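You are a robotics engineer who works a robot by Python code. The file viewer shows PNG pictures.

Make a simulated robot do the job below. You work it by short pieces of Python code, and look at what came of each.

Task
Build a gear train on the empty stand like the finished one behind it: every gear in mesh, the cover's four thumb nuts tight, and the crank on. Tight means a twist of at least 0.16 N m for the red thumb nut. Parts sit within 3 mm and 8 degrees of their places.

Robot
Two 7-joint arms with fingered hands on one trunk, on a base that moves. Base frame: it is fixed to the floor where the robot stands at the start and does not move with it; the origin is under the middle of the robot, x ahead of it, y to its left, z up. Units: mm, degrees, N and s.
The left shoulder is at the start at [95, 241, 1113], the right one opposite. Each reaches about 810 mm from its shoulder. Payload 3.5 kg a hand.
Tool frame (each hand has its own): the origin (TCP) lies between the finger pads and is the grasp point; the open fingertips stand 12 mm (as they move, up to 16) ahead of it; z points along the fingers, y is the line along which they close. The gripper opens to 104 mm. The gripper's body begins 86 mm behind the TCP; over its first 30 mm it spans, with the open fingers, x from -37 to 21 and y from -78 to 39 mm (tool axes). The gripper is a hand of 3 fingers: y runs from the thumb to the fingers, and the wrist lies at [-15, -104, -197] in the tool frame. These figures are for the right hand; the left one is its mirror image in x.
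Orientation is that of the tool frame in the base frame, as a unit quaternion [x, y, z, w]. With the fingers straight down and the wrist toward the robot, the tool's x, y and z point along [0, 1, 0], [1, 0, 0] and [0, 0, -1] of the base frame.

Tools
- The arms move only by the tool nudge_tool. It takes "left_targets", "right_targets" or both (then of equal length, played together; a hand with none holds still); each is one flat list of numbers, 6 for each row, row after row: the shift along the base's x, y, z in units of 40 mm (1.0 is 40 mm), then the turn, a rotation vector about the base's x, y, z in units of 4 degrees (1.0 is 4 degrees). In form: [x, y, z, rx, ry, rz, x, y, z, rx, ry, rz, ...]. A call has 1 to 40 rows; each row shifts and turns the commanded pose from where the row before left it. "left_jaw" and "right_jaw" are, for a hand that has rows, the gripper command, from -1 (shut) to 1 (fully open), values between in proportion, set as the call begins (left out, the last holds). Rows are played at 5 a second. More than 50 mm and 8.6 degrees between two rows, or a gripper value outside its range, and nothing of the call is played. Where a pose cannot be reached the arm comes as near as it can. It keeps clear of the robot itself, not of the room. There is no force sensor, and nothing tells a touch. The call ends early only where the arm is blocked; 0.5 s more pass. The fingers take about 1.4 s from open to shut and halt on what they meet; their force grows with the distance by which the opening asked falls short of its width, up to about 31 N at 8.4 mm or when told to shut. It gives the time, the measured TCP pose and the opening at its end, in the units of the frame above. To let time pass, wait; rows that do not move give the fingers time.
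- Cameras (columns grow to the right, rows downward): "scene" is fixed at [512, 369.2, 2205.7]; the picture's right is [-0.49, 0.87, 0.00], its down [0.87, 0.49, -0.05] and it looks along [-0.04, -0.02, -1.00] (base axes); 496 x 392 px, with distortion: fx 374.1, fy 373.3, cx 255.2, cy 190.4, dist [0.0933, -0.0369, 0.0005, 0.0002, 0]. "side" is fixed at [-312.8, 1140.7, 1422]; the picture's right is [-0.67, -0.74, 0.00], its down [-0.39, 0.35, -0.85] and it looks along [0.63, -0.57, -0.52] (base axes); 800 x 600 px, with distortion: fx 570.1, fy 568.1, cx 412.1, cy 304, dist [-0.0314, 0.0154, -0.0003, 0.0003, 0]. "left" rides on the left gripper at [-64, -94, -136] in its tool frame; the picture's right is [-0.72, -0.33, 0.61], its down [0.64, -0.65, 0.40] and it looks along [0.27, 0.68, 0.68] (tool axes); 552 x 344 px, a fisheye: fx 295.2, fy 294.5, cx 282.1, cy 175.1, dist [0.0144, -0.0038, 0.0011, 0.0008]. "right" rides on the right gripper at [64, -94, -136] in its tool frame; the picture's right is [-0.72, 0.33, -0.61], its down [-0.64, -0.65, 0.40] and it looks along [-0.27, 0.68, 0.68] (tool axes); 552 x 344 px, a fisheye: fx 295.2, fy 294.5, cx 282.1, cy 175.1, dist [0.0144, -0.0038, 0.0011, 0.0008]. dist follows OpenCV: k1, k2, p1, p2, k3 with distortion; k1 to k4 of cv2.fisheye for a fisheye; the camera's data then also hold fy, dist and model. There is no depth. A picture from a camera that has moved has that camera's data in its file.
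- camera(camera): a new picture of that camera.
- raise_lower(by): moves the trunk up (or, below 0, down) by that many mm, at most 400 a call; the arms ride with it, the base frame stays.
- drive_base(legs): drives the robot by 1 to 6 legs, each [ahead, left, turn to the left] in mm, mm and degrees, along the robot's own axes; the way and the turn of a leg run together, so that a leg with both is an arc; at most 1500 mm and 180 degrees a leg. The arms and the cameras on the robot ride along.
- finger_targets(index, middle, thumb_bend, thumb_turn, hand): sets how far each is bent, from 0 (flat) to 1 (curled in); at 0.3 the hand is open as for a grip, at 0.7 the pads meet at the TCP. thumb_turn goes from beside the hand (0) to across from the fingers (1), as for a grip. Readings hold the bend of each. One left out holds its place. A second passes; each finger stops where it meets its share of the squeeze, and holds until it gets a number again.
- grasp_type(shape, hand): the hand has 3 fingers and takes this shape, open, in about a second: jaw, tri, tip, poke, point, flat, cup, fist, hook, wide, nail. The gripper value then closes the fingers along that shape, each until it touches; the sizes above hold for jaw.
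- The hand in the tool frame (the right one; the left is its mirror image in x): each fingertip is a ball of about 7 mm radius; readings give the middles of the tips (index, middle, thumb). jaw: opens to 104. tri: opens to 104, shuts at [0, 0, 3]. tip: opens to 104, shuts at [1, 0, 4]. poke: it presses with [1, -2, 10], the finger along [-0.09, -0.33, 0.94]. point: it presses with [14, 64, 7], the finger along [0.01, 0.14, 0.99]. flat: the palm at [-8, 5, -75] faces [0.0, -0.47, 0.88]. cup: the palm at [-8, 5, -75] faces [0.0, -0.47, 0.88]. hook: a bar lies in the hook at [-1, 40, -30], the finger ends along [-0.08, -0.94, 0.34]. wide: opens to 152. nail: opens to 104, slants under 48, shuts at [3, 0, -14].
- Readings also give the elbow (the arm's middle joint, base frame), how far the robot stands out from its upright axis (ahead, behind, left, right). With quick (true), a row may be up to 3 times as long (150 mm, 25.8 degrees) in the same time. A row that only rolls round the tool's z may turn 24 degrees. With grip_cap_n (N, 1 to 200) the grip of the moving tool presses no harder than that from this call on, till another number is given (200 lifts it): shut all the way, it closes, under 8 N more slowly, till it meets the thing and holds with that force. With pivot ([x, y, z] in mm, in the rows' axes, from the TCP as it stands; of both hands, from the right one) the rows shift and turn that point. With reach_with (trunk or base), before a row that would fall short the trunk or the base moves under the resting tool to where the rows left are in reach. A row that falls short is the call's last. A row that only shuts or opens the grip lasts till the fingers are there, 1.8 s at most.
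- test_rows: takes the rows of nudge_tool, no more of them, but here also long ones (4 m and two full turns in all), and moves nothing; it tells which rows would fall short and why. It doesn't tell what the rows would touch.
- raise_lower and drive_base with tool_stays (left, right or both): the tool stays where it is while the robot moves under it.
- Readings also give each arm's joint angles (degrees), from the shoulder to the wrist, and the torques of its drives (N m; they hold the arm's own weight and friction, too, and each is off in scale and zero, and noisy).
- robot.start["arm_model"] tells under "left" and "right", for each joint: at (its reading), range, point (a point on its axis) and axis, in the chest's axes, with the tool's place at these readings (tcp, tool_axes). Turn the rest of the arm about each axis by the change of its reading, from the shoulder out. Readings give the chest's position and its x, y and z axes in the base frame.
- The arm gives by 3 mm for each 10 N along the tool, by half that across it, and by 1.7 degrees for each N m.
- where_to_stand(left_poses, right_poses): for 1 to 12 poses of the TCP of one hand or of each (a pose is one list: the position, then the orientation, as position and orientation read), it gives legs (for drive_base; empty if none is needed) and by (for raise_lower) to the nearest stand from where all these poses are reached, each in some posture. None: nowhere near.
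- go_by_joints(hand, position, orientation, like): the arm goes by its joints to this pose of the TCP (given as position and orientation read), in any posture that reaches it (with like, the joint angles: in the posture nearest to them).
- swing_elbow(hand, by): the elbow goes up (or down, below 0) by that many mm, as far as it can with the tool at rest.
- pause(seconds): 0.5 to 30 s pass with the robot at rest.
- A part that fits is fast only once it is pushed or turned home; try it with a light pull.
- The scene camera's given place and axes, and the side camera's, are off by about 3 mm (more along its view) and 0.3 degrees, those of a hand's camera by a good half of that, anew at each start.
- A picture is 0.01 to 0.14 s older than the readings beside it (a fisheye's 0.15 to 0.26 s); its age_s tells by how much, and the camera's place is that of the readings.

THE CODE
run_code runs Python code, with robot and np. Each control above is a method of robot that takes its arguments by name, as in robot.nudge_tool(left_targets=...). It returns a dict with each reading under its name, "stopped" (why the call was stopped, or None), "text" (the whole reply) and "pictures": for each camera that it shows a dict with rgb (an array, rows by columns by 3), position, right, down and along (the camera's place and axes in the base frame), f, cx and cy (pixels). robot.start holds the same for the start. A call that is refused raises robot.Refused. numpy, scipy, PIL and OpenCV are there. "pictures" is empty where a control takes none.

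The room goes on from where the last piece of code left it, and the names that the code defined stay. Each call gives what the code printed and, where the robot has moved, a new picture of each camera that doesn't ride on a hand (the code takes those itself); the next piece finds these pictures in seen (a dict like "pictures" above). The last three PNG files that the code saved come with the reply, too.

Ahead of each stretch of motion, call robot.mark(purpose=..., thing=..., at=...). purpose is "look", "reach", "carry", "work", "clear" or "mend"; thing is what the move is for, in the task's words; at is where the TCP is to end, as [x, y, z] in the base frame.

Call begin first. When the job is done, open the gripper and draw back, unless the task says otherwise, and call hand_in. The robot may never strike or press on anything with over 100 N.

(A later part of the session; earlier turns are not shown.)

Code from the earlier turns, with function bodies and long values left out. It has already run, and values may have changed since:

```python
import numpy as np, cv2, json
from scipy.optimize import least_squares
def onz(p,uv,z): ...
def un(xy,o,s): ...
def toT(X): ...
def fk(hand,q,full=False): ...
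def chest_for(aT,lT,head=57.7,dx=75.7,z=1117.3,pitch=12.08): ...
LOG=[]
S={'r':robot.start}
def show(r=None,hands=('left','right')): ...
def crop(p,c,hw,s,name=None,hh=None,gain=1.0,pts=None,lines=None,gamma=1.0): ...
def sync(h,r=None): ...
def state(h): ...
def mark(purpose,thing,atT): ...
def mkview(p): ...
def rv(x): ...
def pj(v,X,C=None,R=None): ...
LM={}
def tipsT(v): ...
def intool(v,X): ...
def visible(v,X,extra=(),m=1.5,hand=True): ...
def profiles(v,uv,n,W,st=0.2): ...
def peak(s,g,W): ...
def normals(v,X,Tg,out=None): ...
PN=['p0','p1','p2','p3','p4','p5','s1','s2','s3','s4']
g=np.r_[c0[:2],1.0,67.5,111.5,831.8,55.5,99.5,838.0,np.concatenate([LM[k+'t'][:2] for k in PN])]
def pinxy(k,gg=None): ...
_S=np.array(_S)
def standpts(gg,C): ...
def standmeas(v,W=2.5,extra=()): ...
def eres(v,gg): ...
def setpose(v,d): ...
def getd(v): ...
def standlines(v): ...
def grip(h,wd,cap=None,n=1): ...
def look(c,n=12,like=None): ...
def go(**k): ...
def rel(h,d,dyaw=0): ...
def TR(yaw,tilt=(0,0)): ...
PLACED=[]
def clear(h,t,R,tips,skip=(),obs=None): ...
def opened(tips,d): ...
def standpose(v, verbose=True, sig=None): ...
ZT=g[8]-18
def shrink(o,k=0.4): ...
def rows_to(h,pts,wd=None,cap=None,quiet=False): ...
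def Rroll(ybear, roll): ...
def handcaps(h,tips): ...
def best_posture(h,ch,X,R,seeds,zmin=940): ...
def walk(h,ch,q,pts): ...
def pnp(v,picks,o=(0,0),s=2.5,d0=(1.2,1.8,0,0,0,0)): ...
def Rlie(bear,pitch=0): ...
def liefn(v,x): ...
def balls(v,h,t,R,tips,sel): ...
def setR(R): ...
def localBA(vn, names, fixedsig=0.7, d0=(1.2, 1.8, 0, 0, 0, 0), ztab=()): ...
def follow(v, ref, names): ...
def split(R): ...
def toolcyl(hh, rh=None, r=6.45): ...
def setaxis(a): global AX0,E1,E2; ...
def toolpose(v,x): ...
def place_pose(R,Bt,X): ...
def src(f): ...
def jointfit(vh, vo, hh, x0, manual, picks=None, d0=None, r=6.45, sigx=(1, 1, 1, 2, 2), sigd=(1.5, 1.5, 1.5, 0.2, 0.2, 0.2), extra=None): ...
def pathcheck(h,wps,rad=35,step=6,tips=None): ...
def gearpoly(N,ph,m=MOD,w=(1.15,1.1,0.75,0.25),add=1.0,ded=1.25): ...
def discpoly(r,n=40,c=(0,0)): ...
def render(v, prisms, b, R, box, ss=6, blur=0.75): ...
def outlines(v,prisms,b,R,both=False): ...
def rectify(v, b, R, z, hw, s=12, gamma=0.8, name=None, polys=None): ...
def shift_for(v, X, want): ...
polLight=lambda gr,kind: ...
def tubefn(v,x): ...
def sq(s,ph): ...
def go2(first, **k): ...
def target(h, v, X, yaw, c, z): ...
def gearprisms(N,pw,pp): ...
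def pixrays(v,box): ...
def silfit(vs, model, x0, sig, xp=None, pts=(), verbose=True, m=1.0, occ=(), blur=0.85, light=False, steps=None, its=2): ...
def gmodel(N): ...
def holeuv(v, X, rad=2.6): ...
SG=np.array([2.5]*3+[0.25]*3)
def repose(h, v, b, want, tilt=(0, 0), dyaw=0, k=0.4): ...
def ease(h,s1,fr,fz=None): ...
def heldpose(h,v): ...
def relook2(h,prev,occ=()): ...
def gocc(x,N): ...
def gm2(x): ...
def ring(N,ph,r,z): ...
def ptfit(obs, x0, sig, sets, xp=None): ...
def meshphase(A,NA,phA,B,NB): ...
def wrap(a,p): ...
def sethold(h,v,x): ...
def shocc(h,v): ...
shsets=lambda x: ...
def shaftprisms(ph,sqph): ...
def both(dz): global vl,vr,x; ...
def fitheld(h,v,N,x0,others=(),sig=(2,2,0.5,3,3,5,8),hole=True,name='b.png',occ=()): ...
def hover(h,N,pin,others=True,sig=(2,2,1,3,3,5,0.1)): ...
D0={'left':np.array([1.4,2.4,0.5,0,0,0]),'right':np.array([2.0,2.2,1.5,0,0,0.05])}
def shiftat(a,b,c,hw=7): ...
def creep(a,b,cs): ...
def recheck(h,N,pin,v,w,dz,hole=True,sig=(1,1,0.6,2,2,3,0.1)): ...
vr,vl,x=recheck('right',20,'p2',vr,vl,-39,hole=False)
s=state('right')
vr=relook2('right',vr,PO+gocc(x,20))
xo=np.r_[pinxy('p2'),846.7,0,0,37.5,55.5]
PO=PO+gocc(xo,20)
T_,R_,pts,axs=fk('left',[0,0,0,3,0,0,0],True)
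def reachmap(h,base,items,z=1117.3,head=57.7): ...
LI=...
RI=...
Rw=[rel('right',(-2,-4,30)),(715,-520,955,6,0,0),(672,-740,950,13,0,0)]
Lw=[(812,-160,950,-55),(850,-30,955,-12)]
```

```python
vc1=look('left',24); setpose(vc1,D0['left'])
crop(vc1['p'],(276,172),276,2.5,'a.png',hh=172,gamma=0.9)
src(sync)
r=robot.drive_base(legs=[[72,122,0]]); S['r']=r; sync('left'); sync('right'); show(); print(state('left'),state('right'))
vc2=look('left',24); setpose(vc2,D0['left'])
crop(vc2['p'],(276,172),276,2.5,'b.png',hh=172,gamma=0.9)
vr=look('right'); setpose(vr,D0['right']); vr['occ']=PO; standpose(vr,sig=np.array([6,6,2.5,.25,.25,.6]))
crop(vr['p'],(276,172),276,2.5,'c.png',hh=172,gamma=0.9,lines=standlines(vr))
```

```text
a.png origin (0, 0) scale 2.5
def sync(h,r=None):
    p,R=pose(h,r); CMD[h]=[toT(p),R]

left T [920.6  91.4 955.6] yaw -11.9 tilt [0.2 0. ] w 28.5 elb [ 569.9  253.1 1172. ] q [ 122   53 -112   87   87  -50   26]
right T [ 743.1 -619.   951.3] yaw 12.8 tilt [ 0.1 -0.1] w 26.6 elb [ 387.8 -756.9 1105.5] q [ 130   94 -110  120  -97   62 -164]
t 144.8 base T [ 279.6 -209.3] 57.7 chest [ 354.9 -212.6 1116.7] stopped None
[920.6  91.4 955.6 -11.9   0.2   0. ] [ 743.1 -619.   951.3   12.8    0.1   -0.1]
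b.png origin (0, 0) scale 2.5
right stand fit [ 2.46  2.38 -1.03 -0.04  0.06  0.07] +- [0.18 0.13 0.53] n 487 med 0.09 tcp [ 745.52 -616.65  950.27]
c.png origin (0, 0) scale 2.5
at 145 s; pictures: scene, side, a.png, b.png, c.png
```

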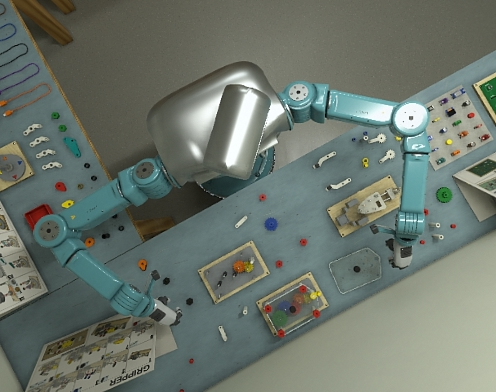

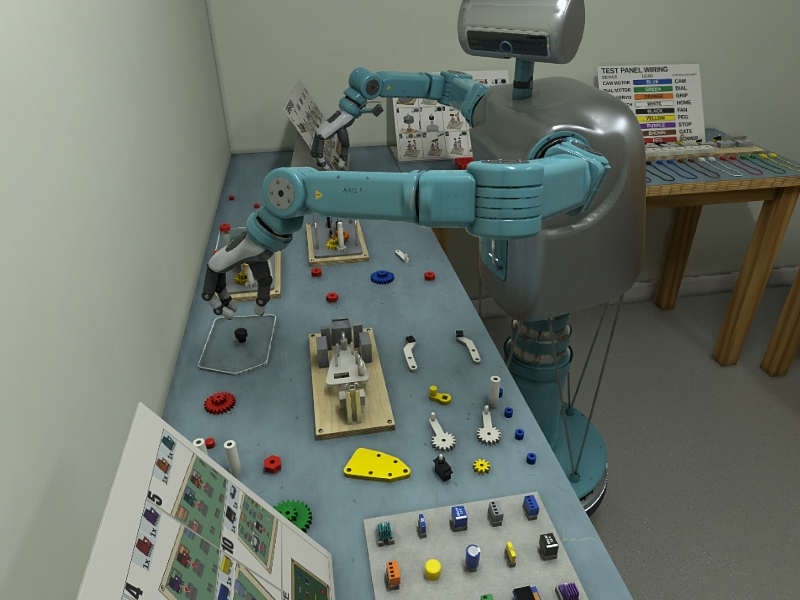

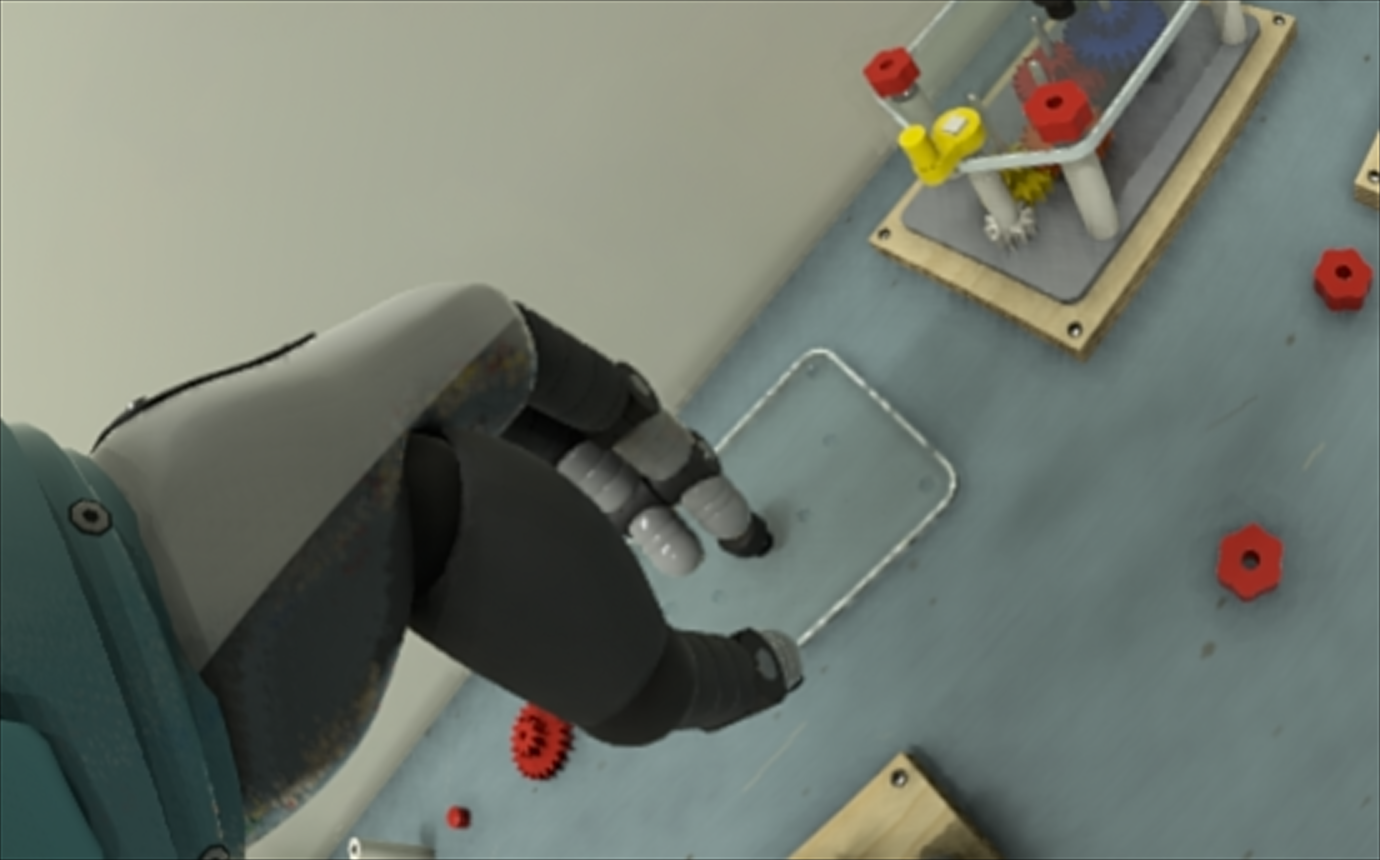

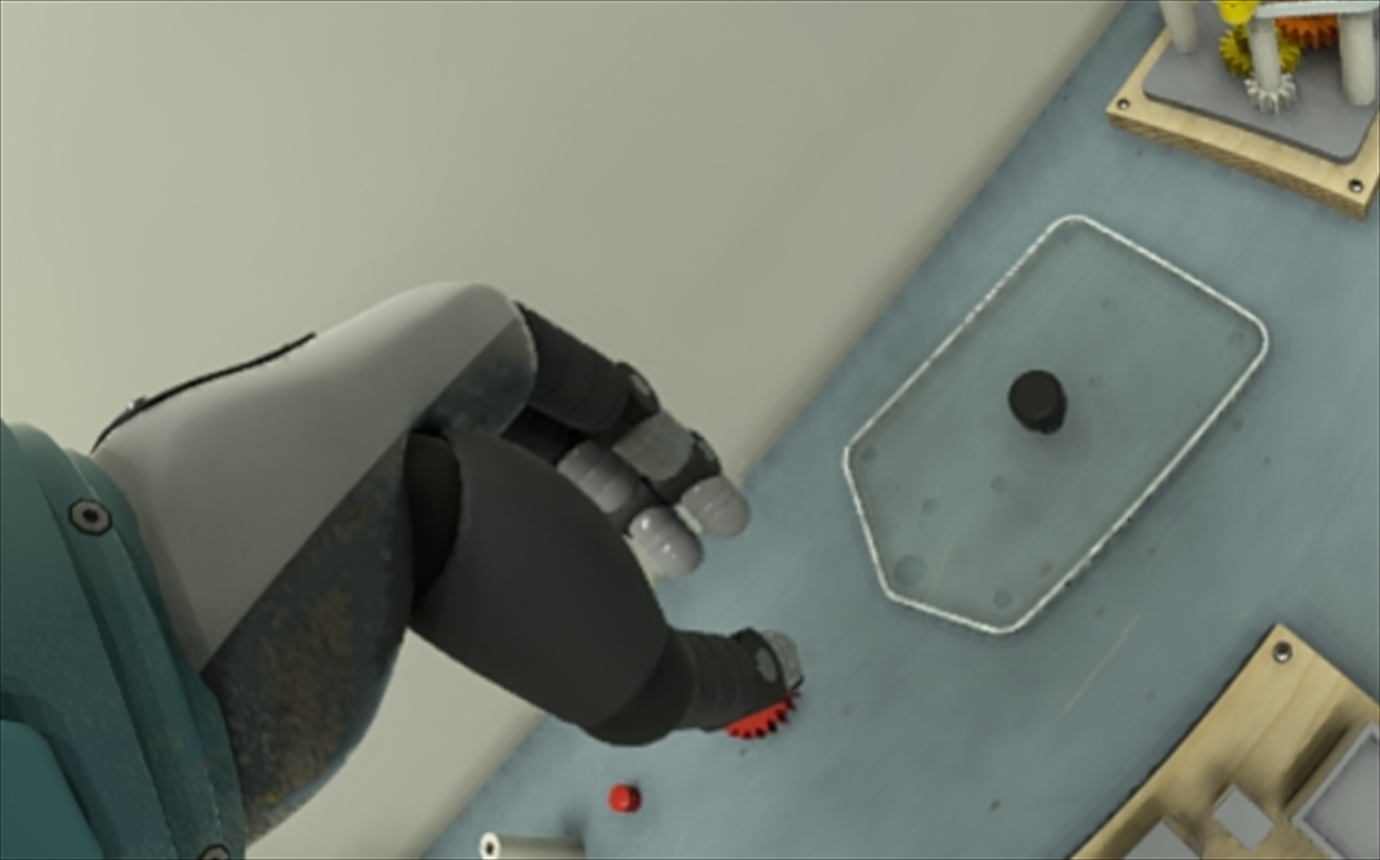

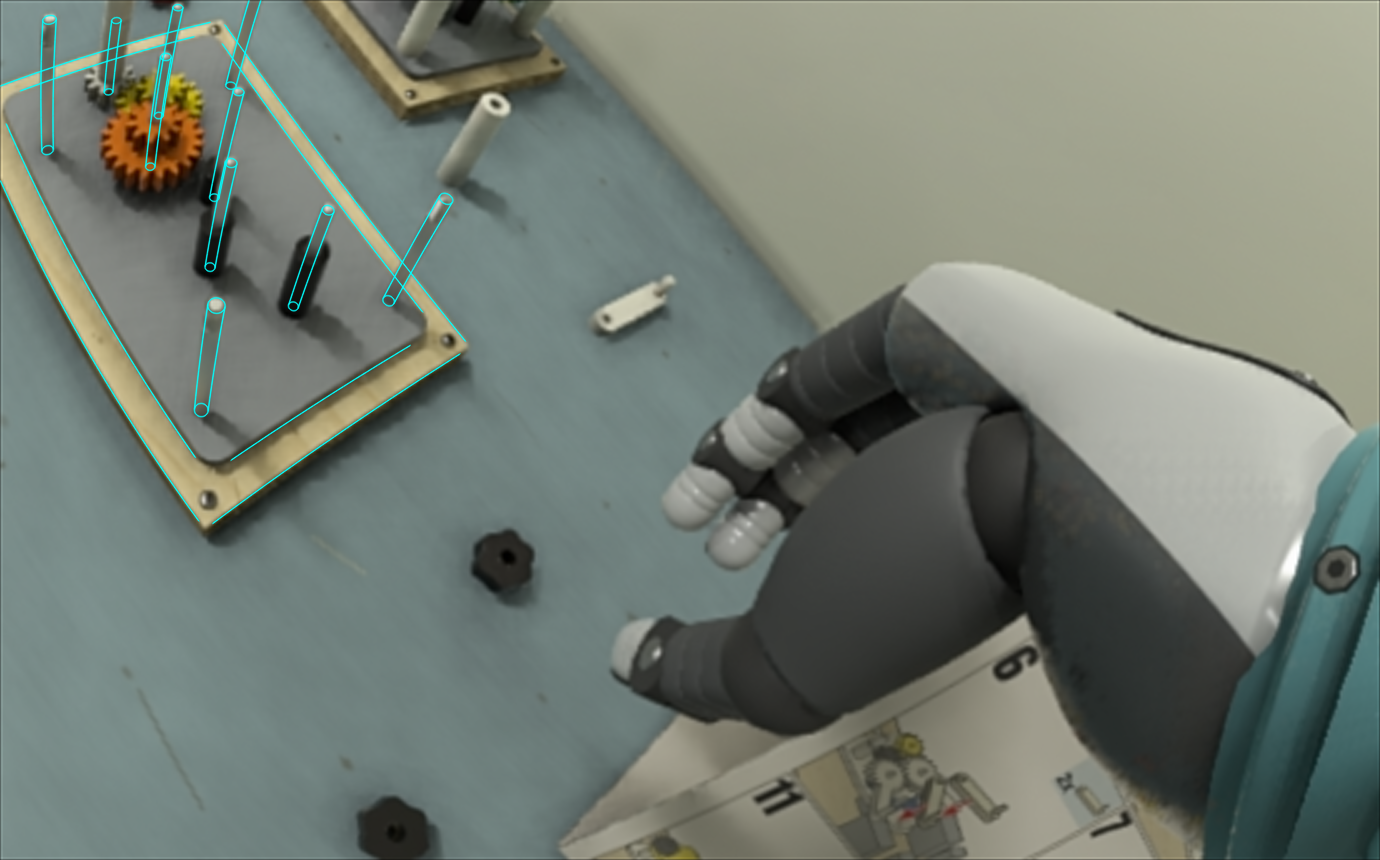

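```python
print(g[:9]); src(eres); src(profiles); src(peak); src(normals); print(_S[:5],len(_S))
crop(vc2['p'],(422,168),95,6.5,'a.png',hh=92,gamma=1.0,gain=1.1)
crop(vc1['p'],(440,75),105,6,'b.png',hh=75,gamma=1.0)
```

```text
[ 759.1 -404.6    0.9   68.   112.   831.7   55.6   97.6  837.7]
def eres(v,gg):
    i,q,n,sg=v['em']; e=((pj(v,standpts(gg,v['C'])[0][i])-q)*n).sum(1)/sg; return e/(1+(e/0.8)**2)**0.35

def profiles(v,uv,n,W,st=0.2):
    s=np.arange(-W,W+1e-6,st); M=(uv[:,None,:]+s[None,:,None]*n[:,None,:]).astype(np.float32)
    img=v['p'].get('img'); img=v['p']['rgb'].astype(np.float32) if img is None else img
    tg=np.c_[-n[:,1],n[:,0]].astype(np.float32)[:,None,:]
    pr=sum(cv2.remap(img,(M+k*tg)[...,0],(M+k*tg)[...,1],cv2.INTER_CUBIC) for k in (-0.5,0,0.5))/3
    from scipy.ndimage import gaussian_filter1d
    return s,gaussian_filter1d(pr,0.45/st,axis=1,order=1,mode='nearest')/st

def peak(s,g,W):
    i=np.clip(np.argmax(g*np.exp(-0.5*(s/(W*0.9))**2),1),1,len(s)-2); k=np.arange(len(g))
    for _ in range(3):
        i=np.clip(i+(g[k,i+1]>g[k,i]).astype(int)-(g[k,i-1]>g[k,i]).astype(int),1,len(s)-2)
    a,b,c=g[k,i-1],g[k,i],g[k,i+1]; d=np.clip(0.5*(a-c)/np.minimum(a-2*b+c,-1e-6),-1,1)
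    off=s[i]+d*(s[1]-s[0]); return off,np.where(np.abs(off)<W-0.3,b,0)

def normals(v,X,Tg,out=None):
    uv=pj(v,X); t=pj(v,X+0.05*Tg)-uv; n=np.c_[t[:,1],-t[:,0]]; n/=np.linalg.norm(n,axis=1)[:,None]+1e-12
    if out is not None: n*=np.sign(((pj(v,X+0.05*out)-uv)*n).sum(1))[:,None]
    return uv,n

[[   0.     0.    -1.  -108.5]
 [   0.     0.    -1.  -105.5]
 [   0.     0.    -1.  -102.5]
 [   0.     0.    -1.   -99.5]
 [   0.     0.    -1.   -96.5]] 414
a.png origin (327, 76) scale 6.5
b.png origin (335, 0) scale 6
at 145 s; pictures: a.png, b.png
```

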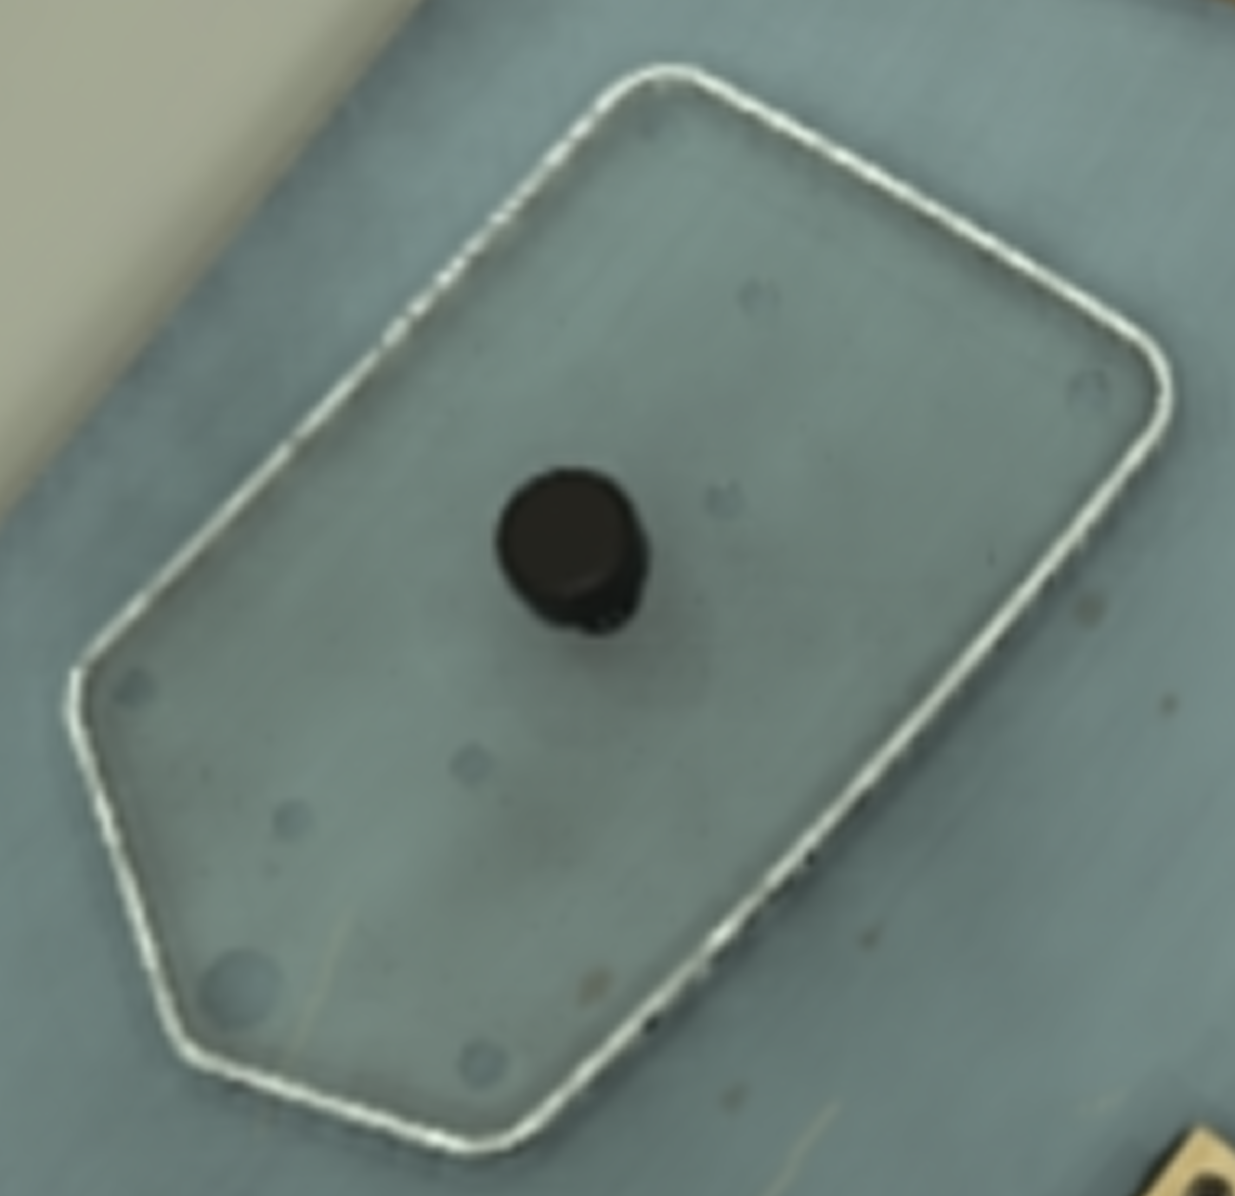

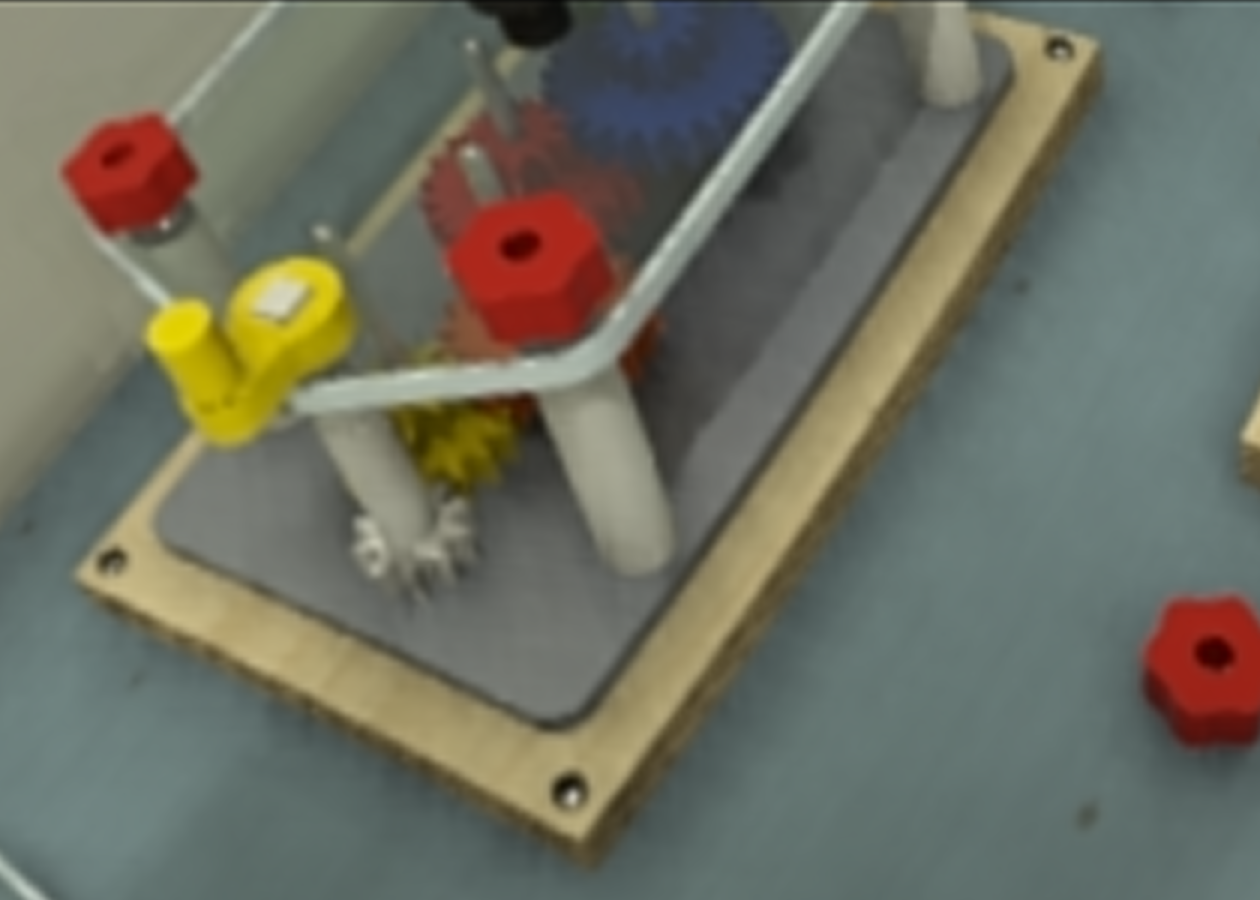

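```python
SC=np.array(g[:2]); STH=g[2]
def local(k): return (rv([0,0,-STH])[:2,:2]@(pinxy(k)-SC))
HOL={k:local(k) for k in PN}; print({k:np.round(v,1).tolist() for k,v in HOL.items()})
def cvpts(x,P,z): return np.r_[x[:2],0]+np.c_[np.atleast_2d(P),np.full(len(np.atleast_2d(P)),z)]@rv([0,0,x[2]]).T
pk={'s1':(482,1063),'s2':(133,688),'s4':(1089,388),'p0':(240,988),'p1':(291,819),'p2':(471,765),'p4':(724,499),'p5':(757,297)}
q=np.array([un(p,(327,76),6.5) for p in pk.values()]); P=np.array([HOL[k] for k in pk])
def res(y):
    setpose(vc2,y[3:]); e=(pj(vc2,cvpts(y,P,ZT+2.5))-q).ravel()/0.4
    e2=(pj(vc2,np.array([LM['mscr1'],LM['mscr2'],LM['gscr2']]))-np.array([un(p,(0,0),2.5) for p in [(1356,186),(1123,104),(1282,652)]])).ravel()/0.8
    return np.r_[e,e2,(y[3:]-D0['left'])/[1.5,1.5,1.5,.12,.12,.12]]
r_=least_squares(res,np.r_[955,-10,0,D0['left']]); y=r_.x; print(np.round(y,2),np.round(r_.fun,1)); CV=y[:3].copy(); setpose(vc2,y[3:])
rectify(vc2,np.r_[CV[:2],ZT],rv([0,0,CV[2]]),5,100,s=6,name='a.png',gamma=1,polys=[discpoly(3.5,c=HOL[k]) for k in HOL])
```

```text
{'p0': [-8.9, 77.9], 'p1': [6.3, 53.8], 'p2': [-9.6, 28.0], 'p3': [7.5, 0.4], 'p4': [-11.1, -29.0], 'p5': [8.7, -60.8], 's1': [-45.8, 57.7], 's2': [46.0, 57.9], 's3': [45.7, -78.0], 's4': [-45.5, -78.1]}
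[960.5  -5.6  -4.6   1.8   2.7  -3.   -0.    0.   -0. ] [-0.1 -1.   1.5  1.1 -1.6  0.8 -0.   0.1  0.7 -0.2 -0.3 -0.7 -0.1  0.9  0.5 -0.3  0.4 -0.7 -0.3 -1.7 -0.6  1.   0.3  0.2 -2.3 -0.3  0.1 -0.3]
at 145 s; pictures: a.png
```

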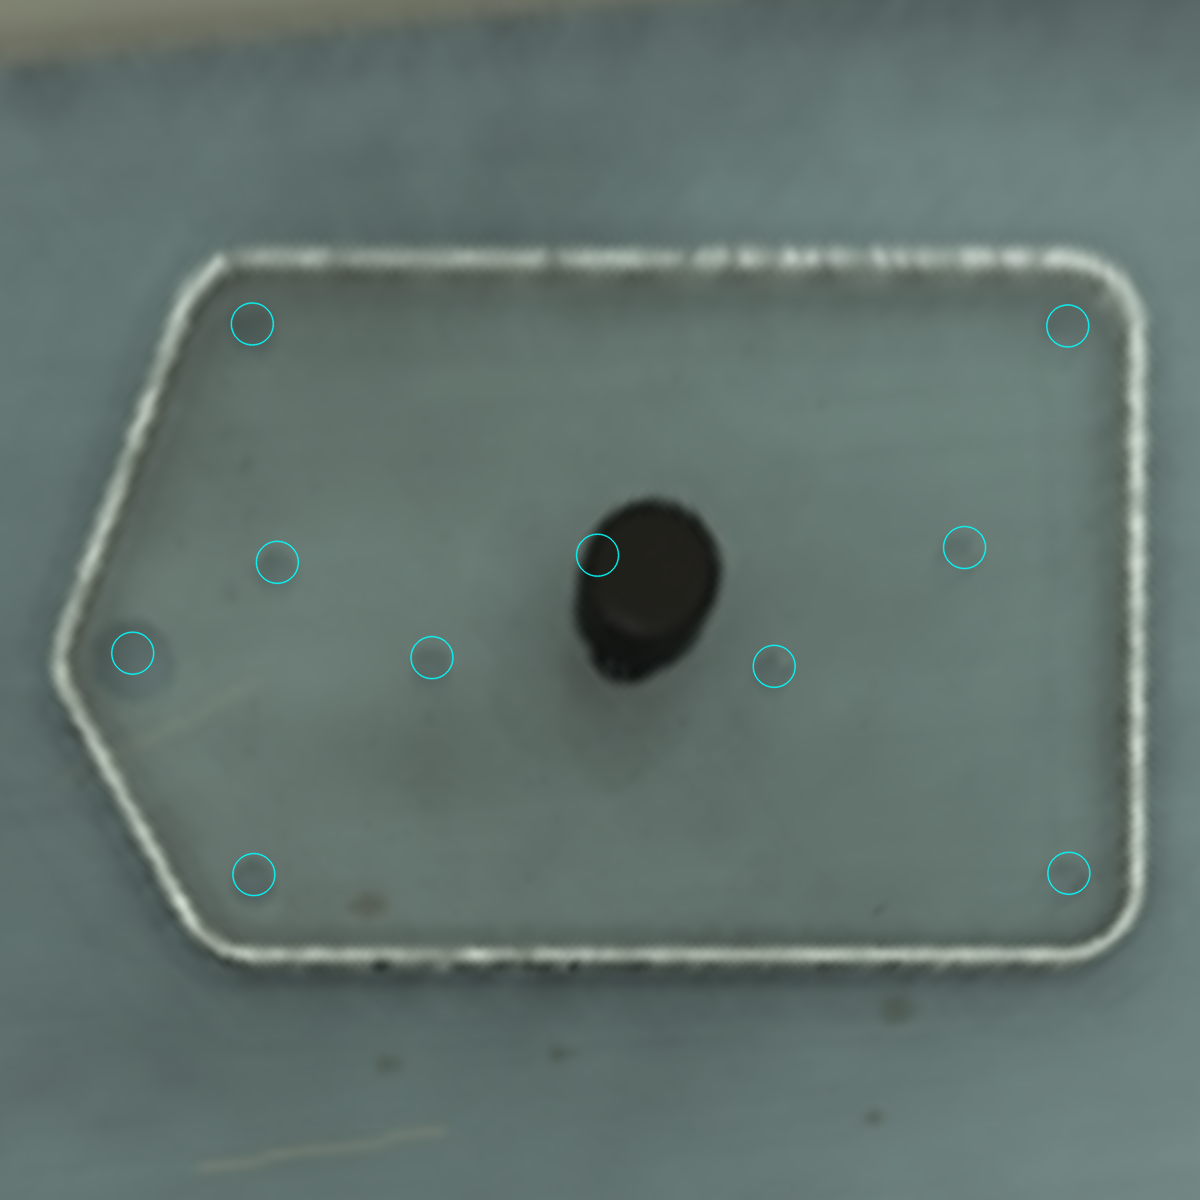

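```python
def boardpts(m,C):
    gg=np.array(g).copy(); gg[:3]=m; X,tg,out=standpts(gg,C); n=len(_S); return X[:n],tg[:n],out[:n]
def mocc(m):
    P=lambda k,z:cvpts(m,HOL[k],z)[0]
    return [(P(k,838),P(k,905),13) for k in ('s1','s2','s3','s4','p0')]+[(P(k,850),P(k,885),27) for k in ('p1','p2','p3','p4','p5')]+[(P(a,895),P(b,895),18) for a,b in (('s1','s4'),('s2','s3'),('s3','s4'),('s1','p0'),('p0','s2'))]+[(P('p0',905),P('p0',915)+[0,20,0],18)]
def boardmeas(v,m,W=2):
    X,tg,out=boardpts(m,v['C']); ok=visible(v,X,mocc(m)+list(v.get('occ',[]))); uv,n=normals(v,X,tg,out); s,gr=profiles(v,uv,n,W)
    off,st=peak(s,gr[...,0]*np.where(_S[:,0]==0,-1,1)[:,None],W); i=np.where(ok&(st>9))[0]; v['bm']=(i,(uv+off[:,None]*n)[i],n[i])
def bres(v,m):
    i,q,n=v['bm']; e=((pj(v,boardpts(m,v['C'])[0][i])-q)*n).sum(1)/0.6; return e/(1+(e/0.8)**2)**0.35
from scipy.spatial import ConvexHull
def covline(rr=12.0,r0=12.0,step=3.0):
    P=np.concatenate([discpoly(r0 if k=='p0' else rr,72,HOL[k]) for k in ('s1','s2','s3','s4','p0')]); H=P[ConvexHull(P).vertices]; H=np.r_[H,H[:1]]
    L=np.r_[0,np.cumsum(np.linalg.norm(np.diff(H,axis=0),axis=1))]; u=np.linspace(0,L[-1],170,endpoint=False); f=lambda u:np.c_[np.interp(u%L[-1],L,H[:,0]),np.interp(u%L[-1],L,H[:,1])]
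    T=f(u+0.5)-f(u-0.5); return f(u),T/np.linalg.norm(T,axis=1)[:,None]
def ridgemeas(v,X,T,W=2.5,occ=(),thr=6):
    from scipy.ndimage import gaussian_filter1d
    uv,n=normals(v,X,T); s,gr=profiles(v,uv,n,W+2); d2=-gaussian_filter1d(gr.mean(2),3,axis=1,order=1,mode='nearest')/0.2
    k=np.abs(s)<=W+1e-6; off,st=peak(s[k],d2[:,k],W); i=np.where(visible(v,X,list(occ))&(st>thr))[0]; return i,(uv+off[:,None]*n)[i],n[i]
vp2=mkview([p for p in LOG if p['cam']=='right' and abs(p['r']['time']-122.9)<0.05][0]); setpose(vp2,np.array([3,1.67,4.77,0,0,0])); vp2['occ']=PO; standpose(vp2,sig=SG)
M=np.r_[SC+[197.8,133.2],STH]; y=np.r_[M,CV,ZT+4.5,12.3,12.3,D0['left'],D0['left']]
for W in (4,3,2,2):
    setpose(vc1,y[9:15]); setpose(vc2,y[15:21])
    for v in (vc1,vc2,vp2,vr): boardmeas(v,y[:3],W)
    P,T=covline(y[7],y[8]); rm=[ridgemeas(v,cvpts(y[3:6],P,y[6]),np.c_[T,0*T[:,0]]@rv([0,0,y[5]]).T,W) for v in (vc1,vc2)]
    def res(y):
        setpose(vc1,y[9:15]); setpose(vc2,y[15:21]); P,T=covline(y[7],y[8]); X=cvpts(y[3:6],P,y[6])
        e=np.concatenate([((pj(v,X[i])-q_)*n).sum(1)/0.5 for v,(i,q_,n) in zip((vc1,vc2),rm)])
        eh=(pj(vc2,cvpts(y[3:6],np.array([HOL[k] for k in pk]),y[6]))-q).ravel()/0.5
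        return np.r_[np.concatenate([bres(v,y[:3]) for v in (vc1,vc2,vp2,vr)]),e/(1+e**2)**0.3,eh,((y[9:].reshape(2,6)-D0['left'])/[1.5,1.5,2,.15,.15,.15]).ravel()]
    r_=least_squares(lambda d:res(y+d),np.zeros(21),method='lm'); y=y+r_.x
sd=np.sqrt(np.diag(np.linalg.inv(r_.jac.T@r_.jac)))
with np.printoptions(precision=2): print(y[:9],'\n',y[9:],'\n',sd,[len(v['bm'][0]) for v in (vc1,vc2,vp2,vr)],[len(m[0]) for m in rm])
M=y[:3].copy(); CV=y[3:6].copy(); CZ=y[6]; CR=y[7:9].copy(); res(y)
crop(vc2['p'],(422,135),125,4.5,'a.png',hh=130,lines=[pj(vc2,cvpts(CV,covline(*CR)[0],CZ))],pts=vc2['bm'][1])
```

```text
right stand fit [ 3.02  1.66  4.78 -0.01 -0.03  0.02] +- [0.23 0.12 0.25] n 310 med 0.14 tcp [ 748.69 -374.85  926.98]
[ 956.52 -271.44    0.97  959.22   -5.14   -4.72  824.69   12.56   12.33] 
 [ 1.17  1.92 -1.19  0.    0.03 -0.07  1.1   2.78 -0.96  0.07  0.13 -0.07] 
 [0.09 0.11 0.07 0.44 0.25 0.11 0.44 0.13 0.26 0.43 0.35 0.74 0.1  0.12 0.08 0.55 0.39 0.57 0.1  0.1  0.09] [209, 106, 164, 122] [85, 170]
a.png origin (297, 5) scale 4.5
at 145 s; pictures: a.png
```

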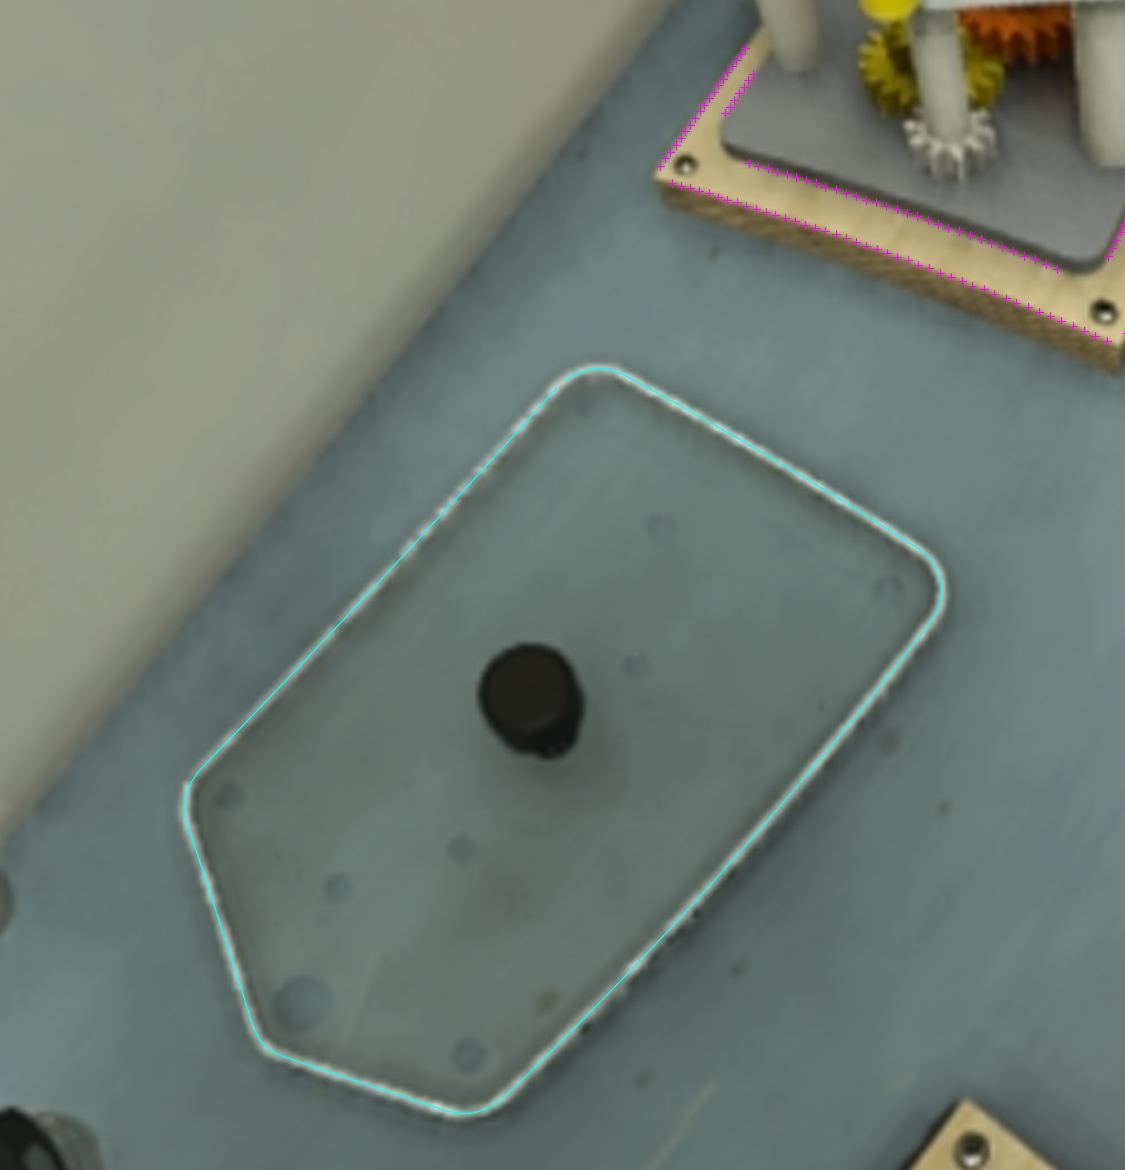

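```python
USE={'cover':True}
def worldpose(v,sig=None,stand=True):
    sg=np.array([2,2,2,.15,.15,.15]) if sig is None else sig; d0=D0[v['cam']]; P,T=covline(*CR); X=cvpts(CV,P,CZ); T3=np.c_[T,0*T[:,0]]@rv([0,0,CV[2]]).T
    for W in (4,3,2,1.5):
        standmeas(v,W); boardmeas(v,M,W); i,q_,n=ridgemeas(v,X,T3,W,occ=v.get('occ',[]))
        if not USE['cover']: i,q_,n=i[:0],q_[:0],n[:0]
        def res(d):
            setpose(v,d); e=((pj(v,X[i])-q_)*n).sum(1)/0.5 if len(i) else np.zeros(0)
            return np.r_[eres(v,g) if len(v['em'][0]) and stand else [],bres(v,M) if len(v['bm'][0]) else [],e/(1+e**2)**0.3,(d-d0)/sg]
        r=least_squares(res,getd(v)); setpose(v,r.x)
    sd=np.sqrt(np.diag(np.linalg.inv(r.jac.T@r.jac)))
    with np.printoptions(precision=2): print(v['cam'],'world fit',r.x,'+-',sd[:3],'n',len(v['em'][0]),len(v['bm'][0]),len(i),'tcp',v['t'])
    return v
def wlook(h,prev=None,occ=(),n=12):
    v=look(h,n); setpose(v,getd(prev) if prev is not None else D0[h]); v['occ']=list(PO)+list(occ); return worldpose(v)
xr=silfit([vc1],gmodel(22),np.r_[975.3,157.5,ZT,0,0,0,0],[3,3,0.05,0.05,0.05,9,0.1],its=3)
go(L=[(965,145,905,0,0,0),(972.5,154,875,2,0,0),(972.5,154,861,2,0,0)],lw=24.5,rad=20,v=30,rb=3)
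vl=wlook('left')
def fitontable(v,N,xy,name='b.png'):
    best=None
    hu=holeuv(v,np.r_[xy,ZT+17]); X=onz(v,hu,ZT+17); print('hole at',X)
    # pinion phase from the top face's brightness
    im=v['p']['img'].sum(2).astype(np.float32); a=np.radians(np.arange(0,360,1.5)); out=[]
    for NN,z,rs in ((N,8,(N-0.5,N+0.5)),(10,17,(9,10))):
        tot=0
        for r_ in rs:
            P=np.c_[X[0]+r_*np.cos(a),X[1]+r_*np.sin(a),np.full(len(a),ZT+z)]; uv=pj(v,P).astype(np.float32); near=((v['C']-P)[:,:2]*np.c_[np.cos(a),np.sin(a)]).sum(1)>0
            ok=visible(v,P,m=1)&near; f=cv2.remap(im,uv[:,:1],uv[:,1:],cv2.INTER_LINEAR).ravel(); tot+=((f-f[ok].mean())*np.exp(1j*NN*a))[ok].sum()
        out.append(np.degrees(np.angle(tot))/NN)
    print('phases by brightness',np.round(out,1))
    x=silfit([v],gmodel(N),np.r_[X[:2],ZT,0,0,out],[2,2,0.05,0.05,0.05,5,0.1]); pr_,b,R=gmodel(N)(x); print('in tool',intool(v,b))
    crop(v['p'],pj(v,b+[0,0,8])[0],52,9,name,gamma=0.8,lines=outlines(v,pr_,b,R)); return x
xr=fitontable(vl,22,xr[:2])
crop(vl['p'],(276,172),276,2.5,'a.png',hh=172,gamma=0.9,lines=[pj(vl,cvpts(CV,covline(*CR)[0],CZ))])
```

```text
fit [975.13 156.94 819.66  -0.     0.     4.41  -0.  ] +- [0.24 0.27 0.05 0.05 0.05 1.22 0.1 ] n [201] rms 0.17
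left T [973.  154.8 860.2] yaw 1.7 tilt [-0.1 -0. ] w 25.2 elb [ 603.3  225.7 1128.8] q [ 108   46 -114   67   84  -40   31]
t 146.5 base T [ 279.8 -208.9] 57.7 chest [ 354.8 -212.2 1119.5] stopped None
  left cmd [972.5 154.  861.    2.    0.    0. ] err [ 0.5  0.8 -0.8] tips [[-5.7, 19.4, 3.9], [11.0, 19.6, 4.3], [-0.3, -21.1, 2.9]]
  > left joints allow a turn about the tool's z of: [40.0, -80.0]
left world fit [ 0.76  2.28  0.61  0.13  0.01 -0.07] +- [0.24 0.08 0.4 ] n 0 0 101 tcp [973.8  157.09 860.81]
hole at [975.4 158.  836.7]
phases by brightness [  4.4 -12.1]
fit [975.28 158.01 819.66  -0.     0.     4.66 -12.07] +- [0.06 0.05 0.05 0.05 0.05 0.13 0.1 ] n [1008] rms 0.24
in tool [ 0.9  1.5 41.2]
b.png origin (265, 193) scale 9
a.png origin (0, 0) scale 2.5
at 147 s; pictures: scene, side, b.png, a.png
```

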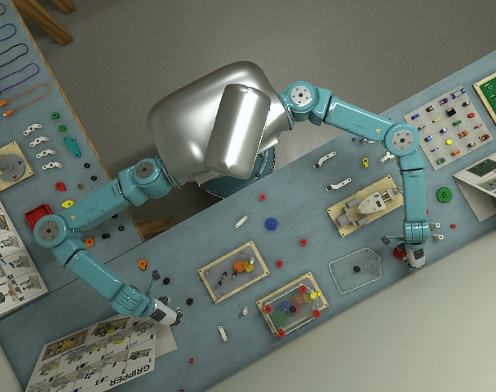

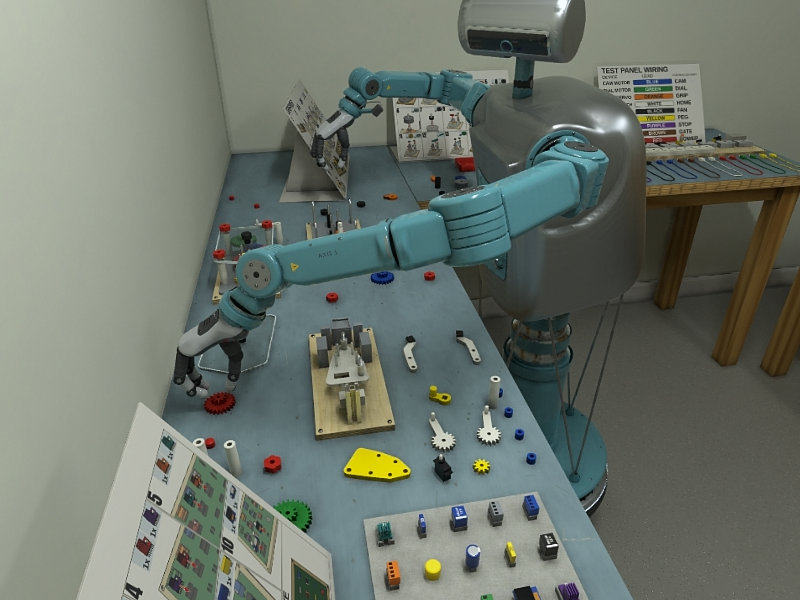

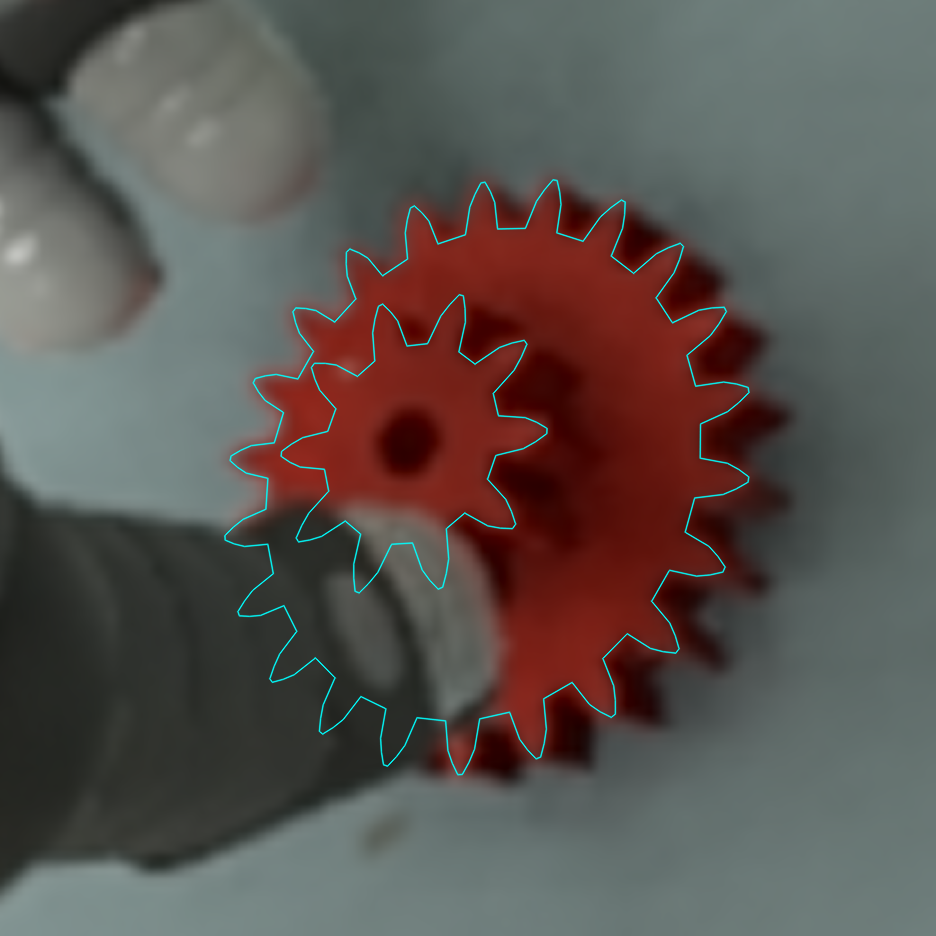

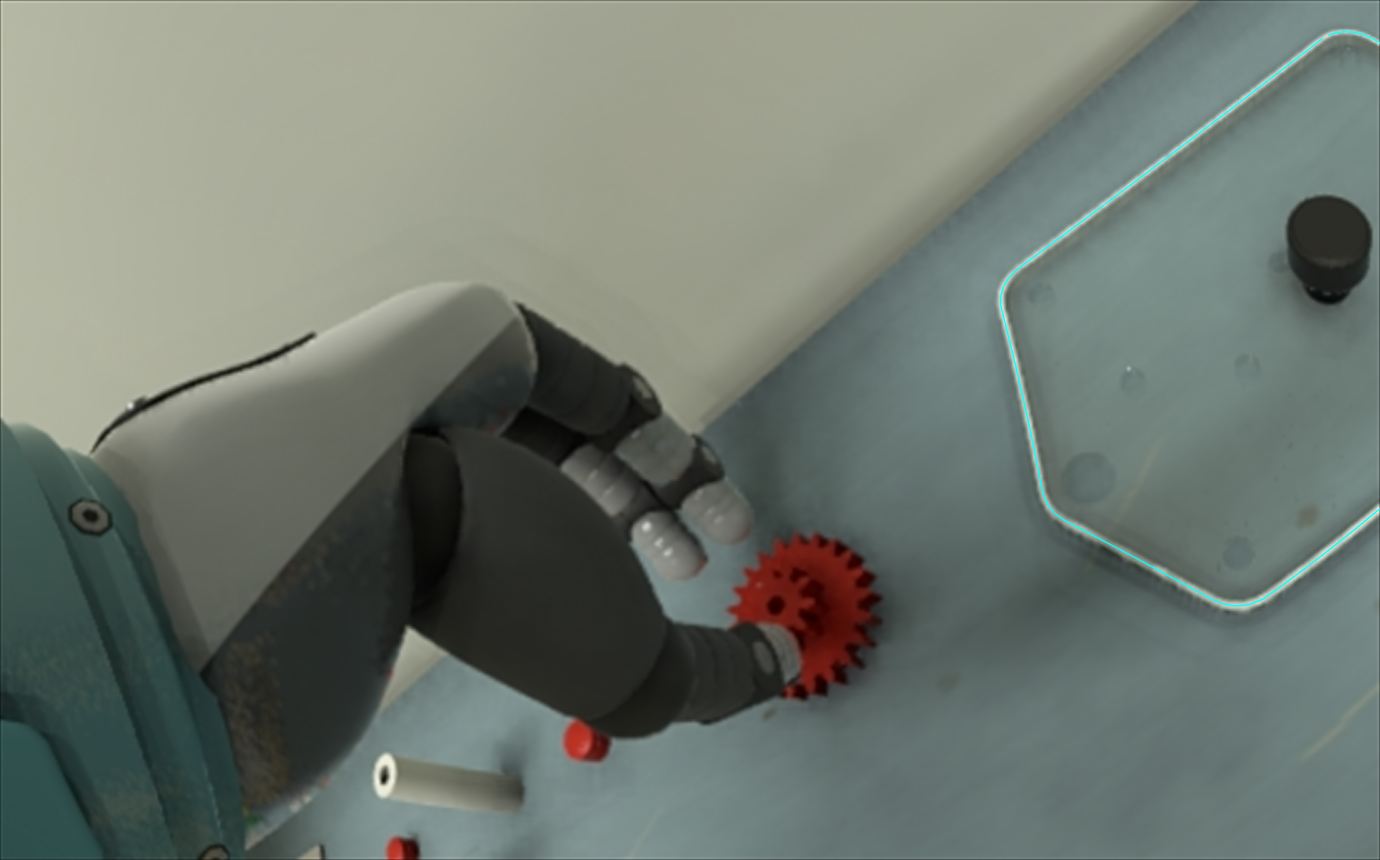

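```python
t=target('left',vl,xr[:2],2,(1.6,0.6),839.2); print(t)
go(L=[(t[0],t[1],t[2]+12,2),t],v=7,w=4,ra=1.5,rb=3,rad=5)
vl=wlook('left',vl); print(intool(vl,xr[:3]))
x1=silfit([vl],gmodel(22),xr,[2,2,3,0.05,0.05,5,0.1]); pr_,b,R=gmodel(22)(x1); print(intool(vl,x1[:3]))
crop(vl['p'],(298,232),55,9,'b.png',gamma=0.8,lines=outlines(vl,pr_,b,R),pts=pj(vl,tipsT(vl)))
```

```text
(np.float64(973.4285537123371), np.float64(153.3028686561974), np.float64(839.3866911775485), 2, 0, 0)
left T [975.1 154.4 840.2] yaw 1.7 tilt [-0.1 -0. ] w 25.3 elb [ 607.4  222.1 1117.9] q [ 106   45 -114   65   83  -38   31]
t 147.7 base T [ 279.8 -208.9] 57.7 chest [ 354.3 -212.4 1119.6] stopped None
  left cmd [973.4 153.3 839.4   2.    0.    0. ] err [1.6 1.1 0.8] tips [[-5.7, 19.4, 3.9], [11.0, 19.6, 4.3], [-0.3, -21.1, 2.9]]
  > left joints allow a turn about the tool's z of: [40.0, -80.0]
left world fit [-0.02  2.71 -0.23  0.18  0.01 -0.03] +- [0.24 0.07 0.38] n 0 0 88 tcp [975.05 157.13 839.97]
[ 0.8  0.2 20.3]
fit [975.84 158.23 818.66   0.    -0.     4.69 -12.07] +- [0.2  0.12 0.33 0.05 0.05 0.16 0.1 ] n [716] rms 0.29
[ 1.1  0.8 21.3]
b.png origin (243, 177) scale 9
at 148 s; pictures: scene, side, b.png
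```

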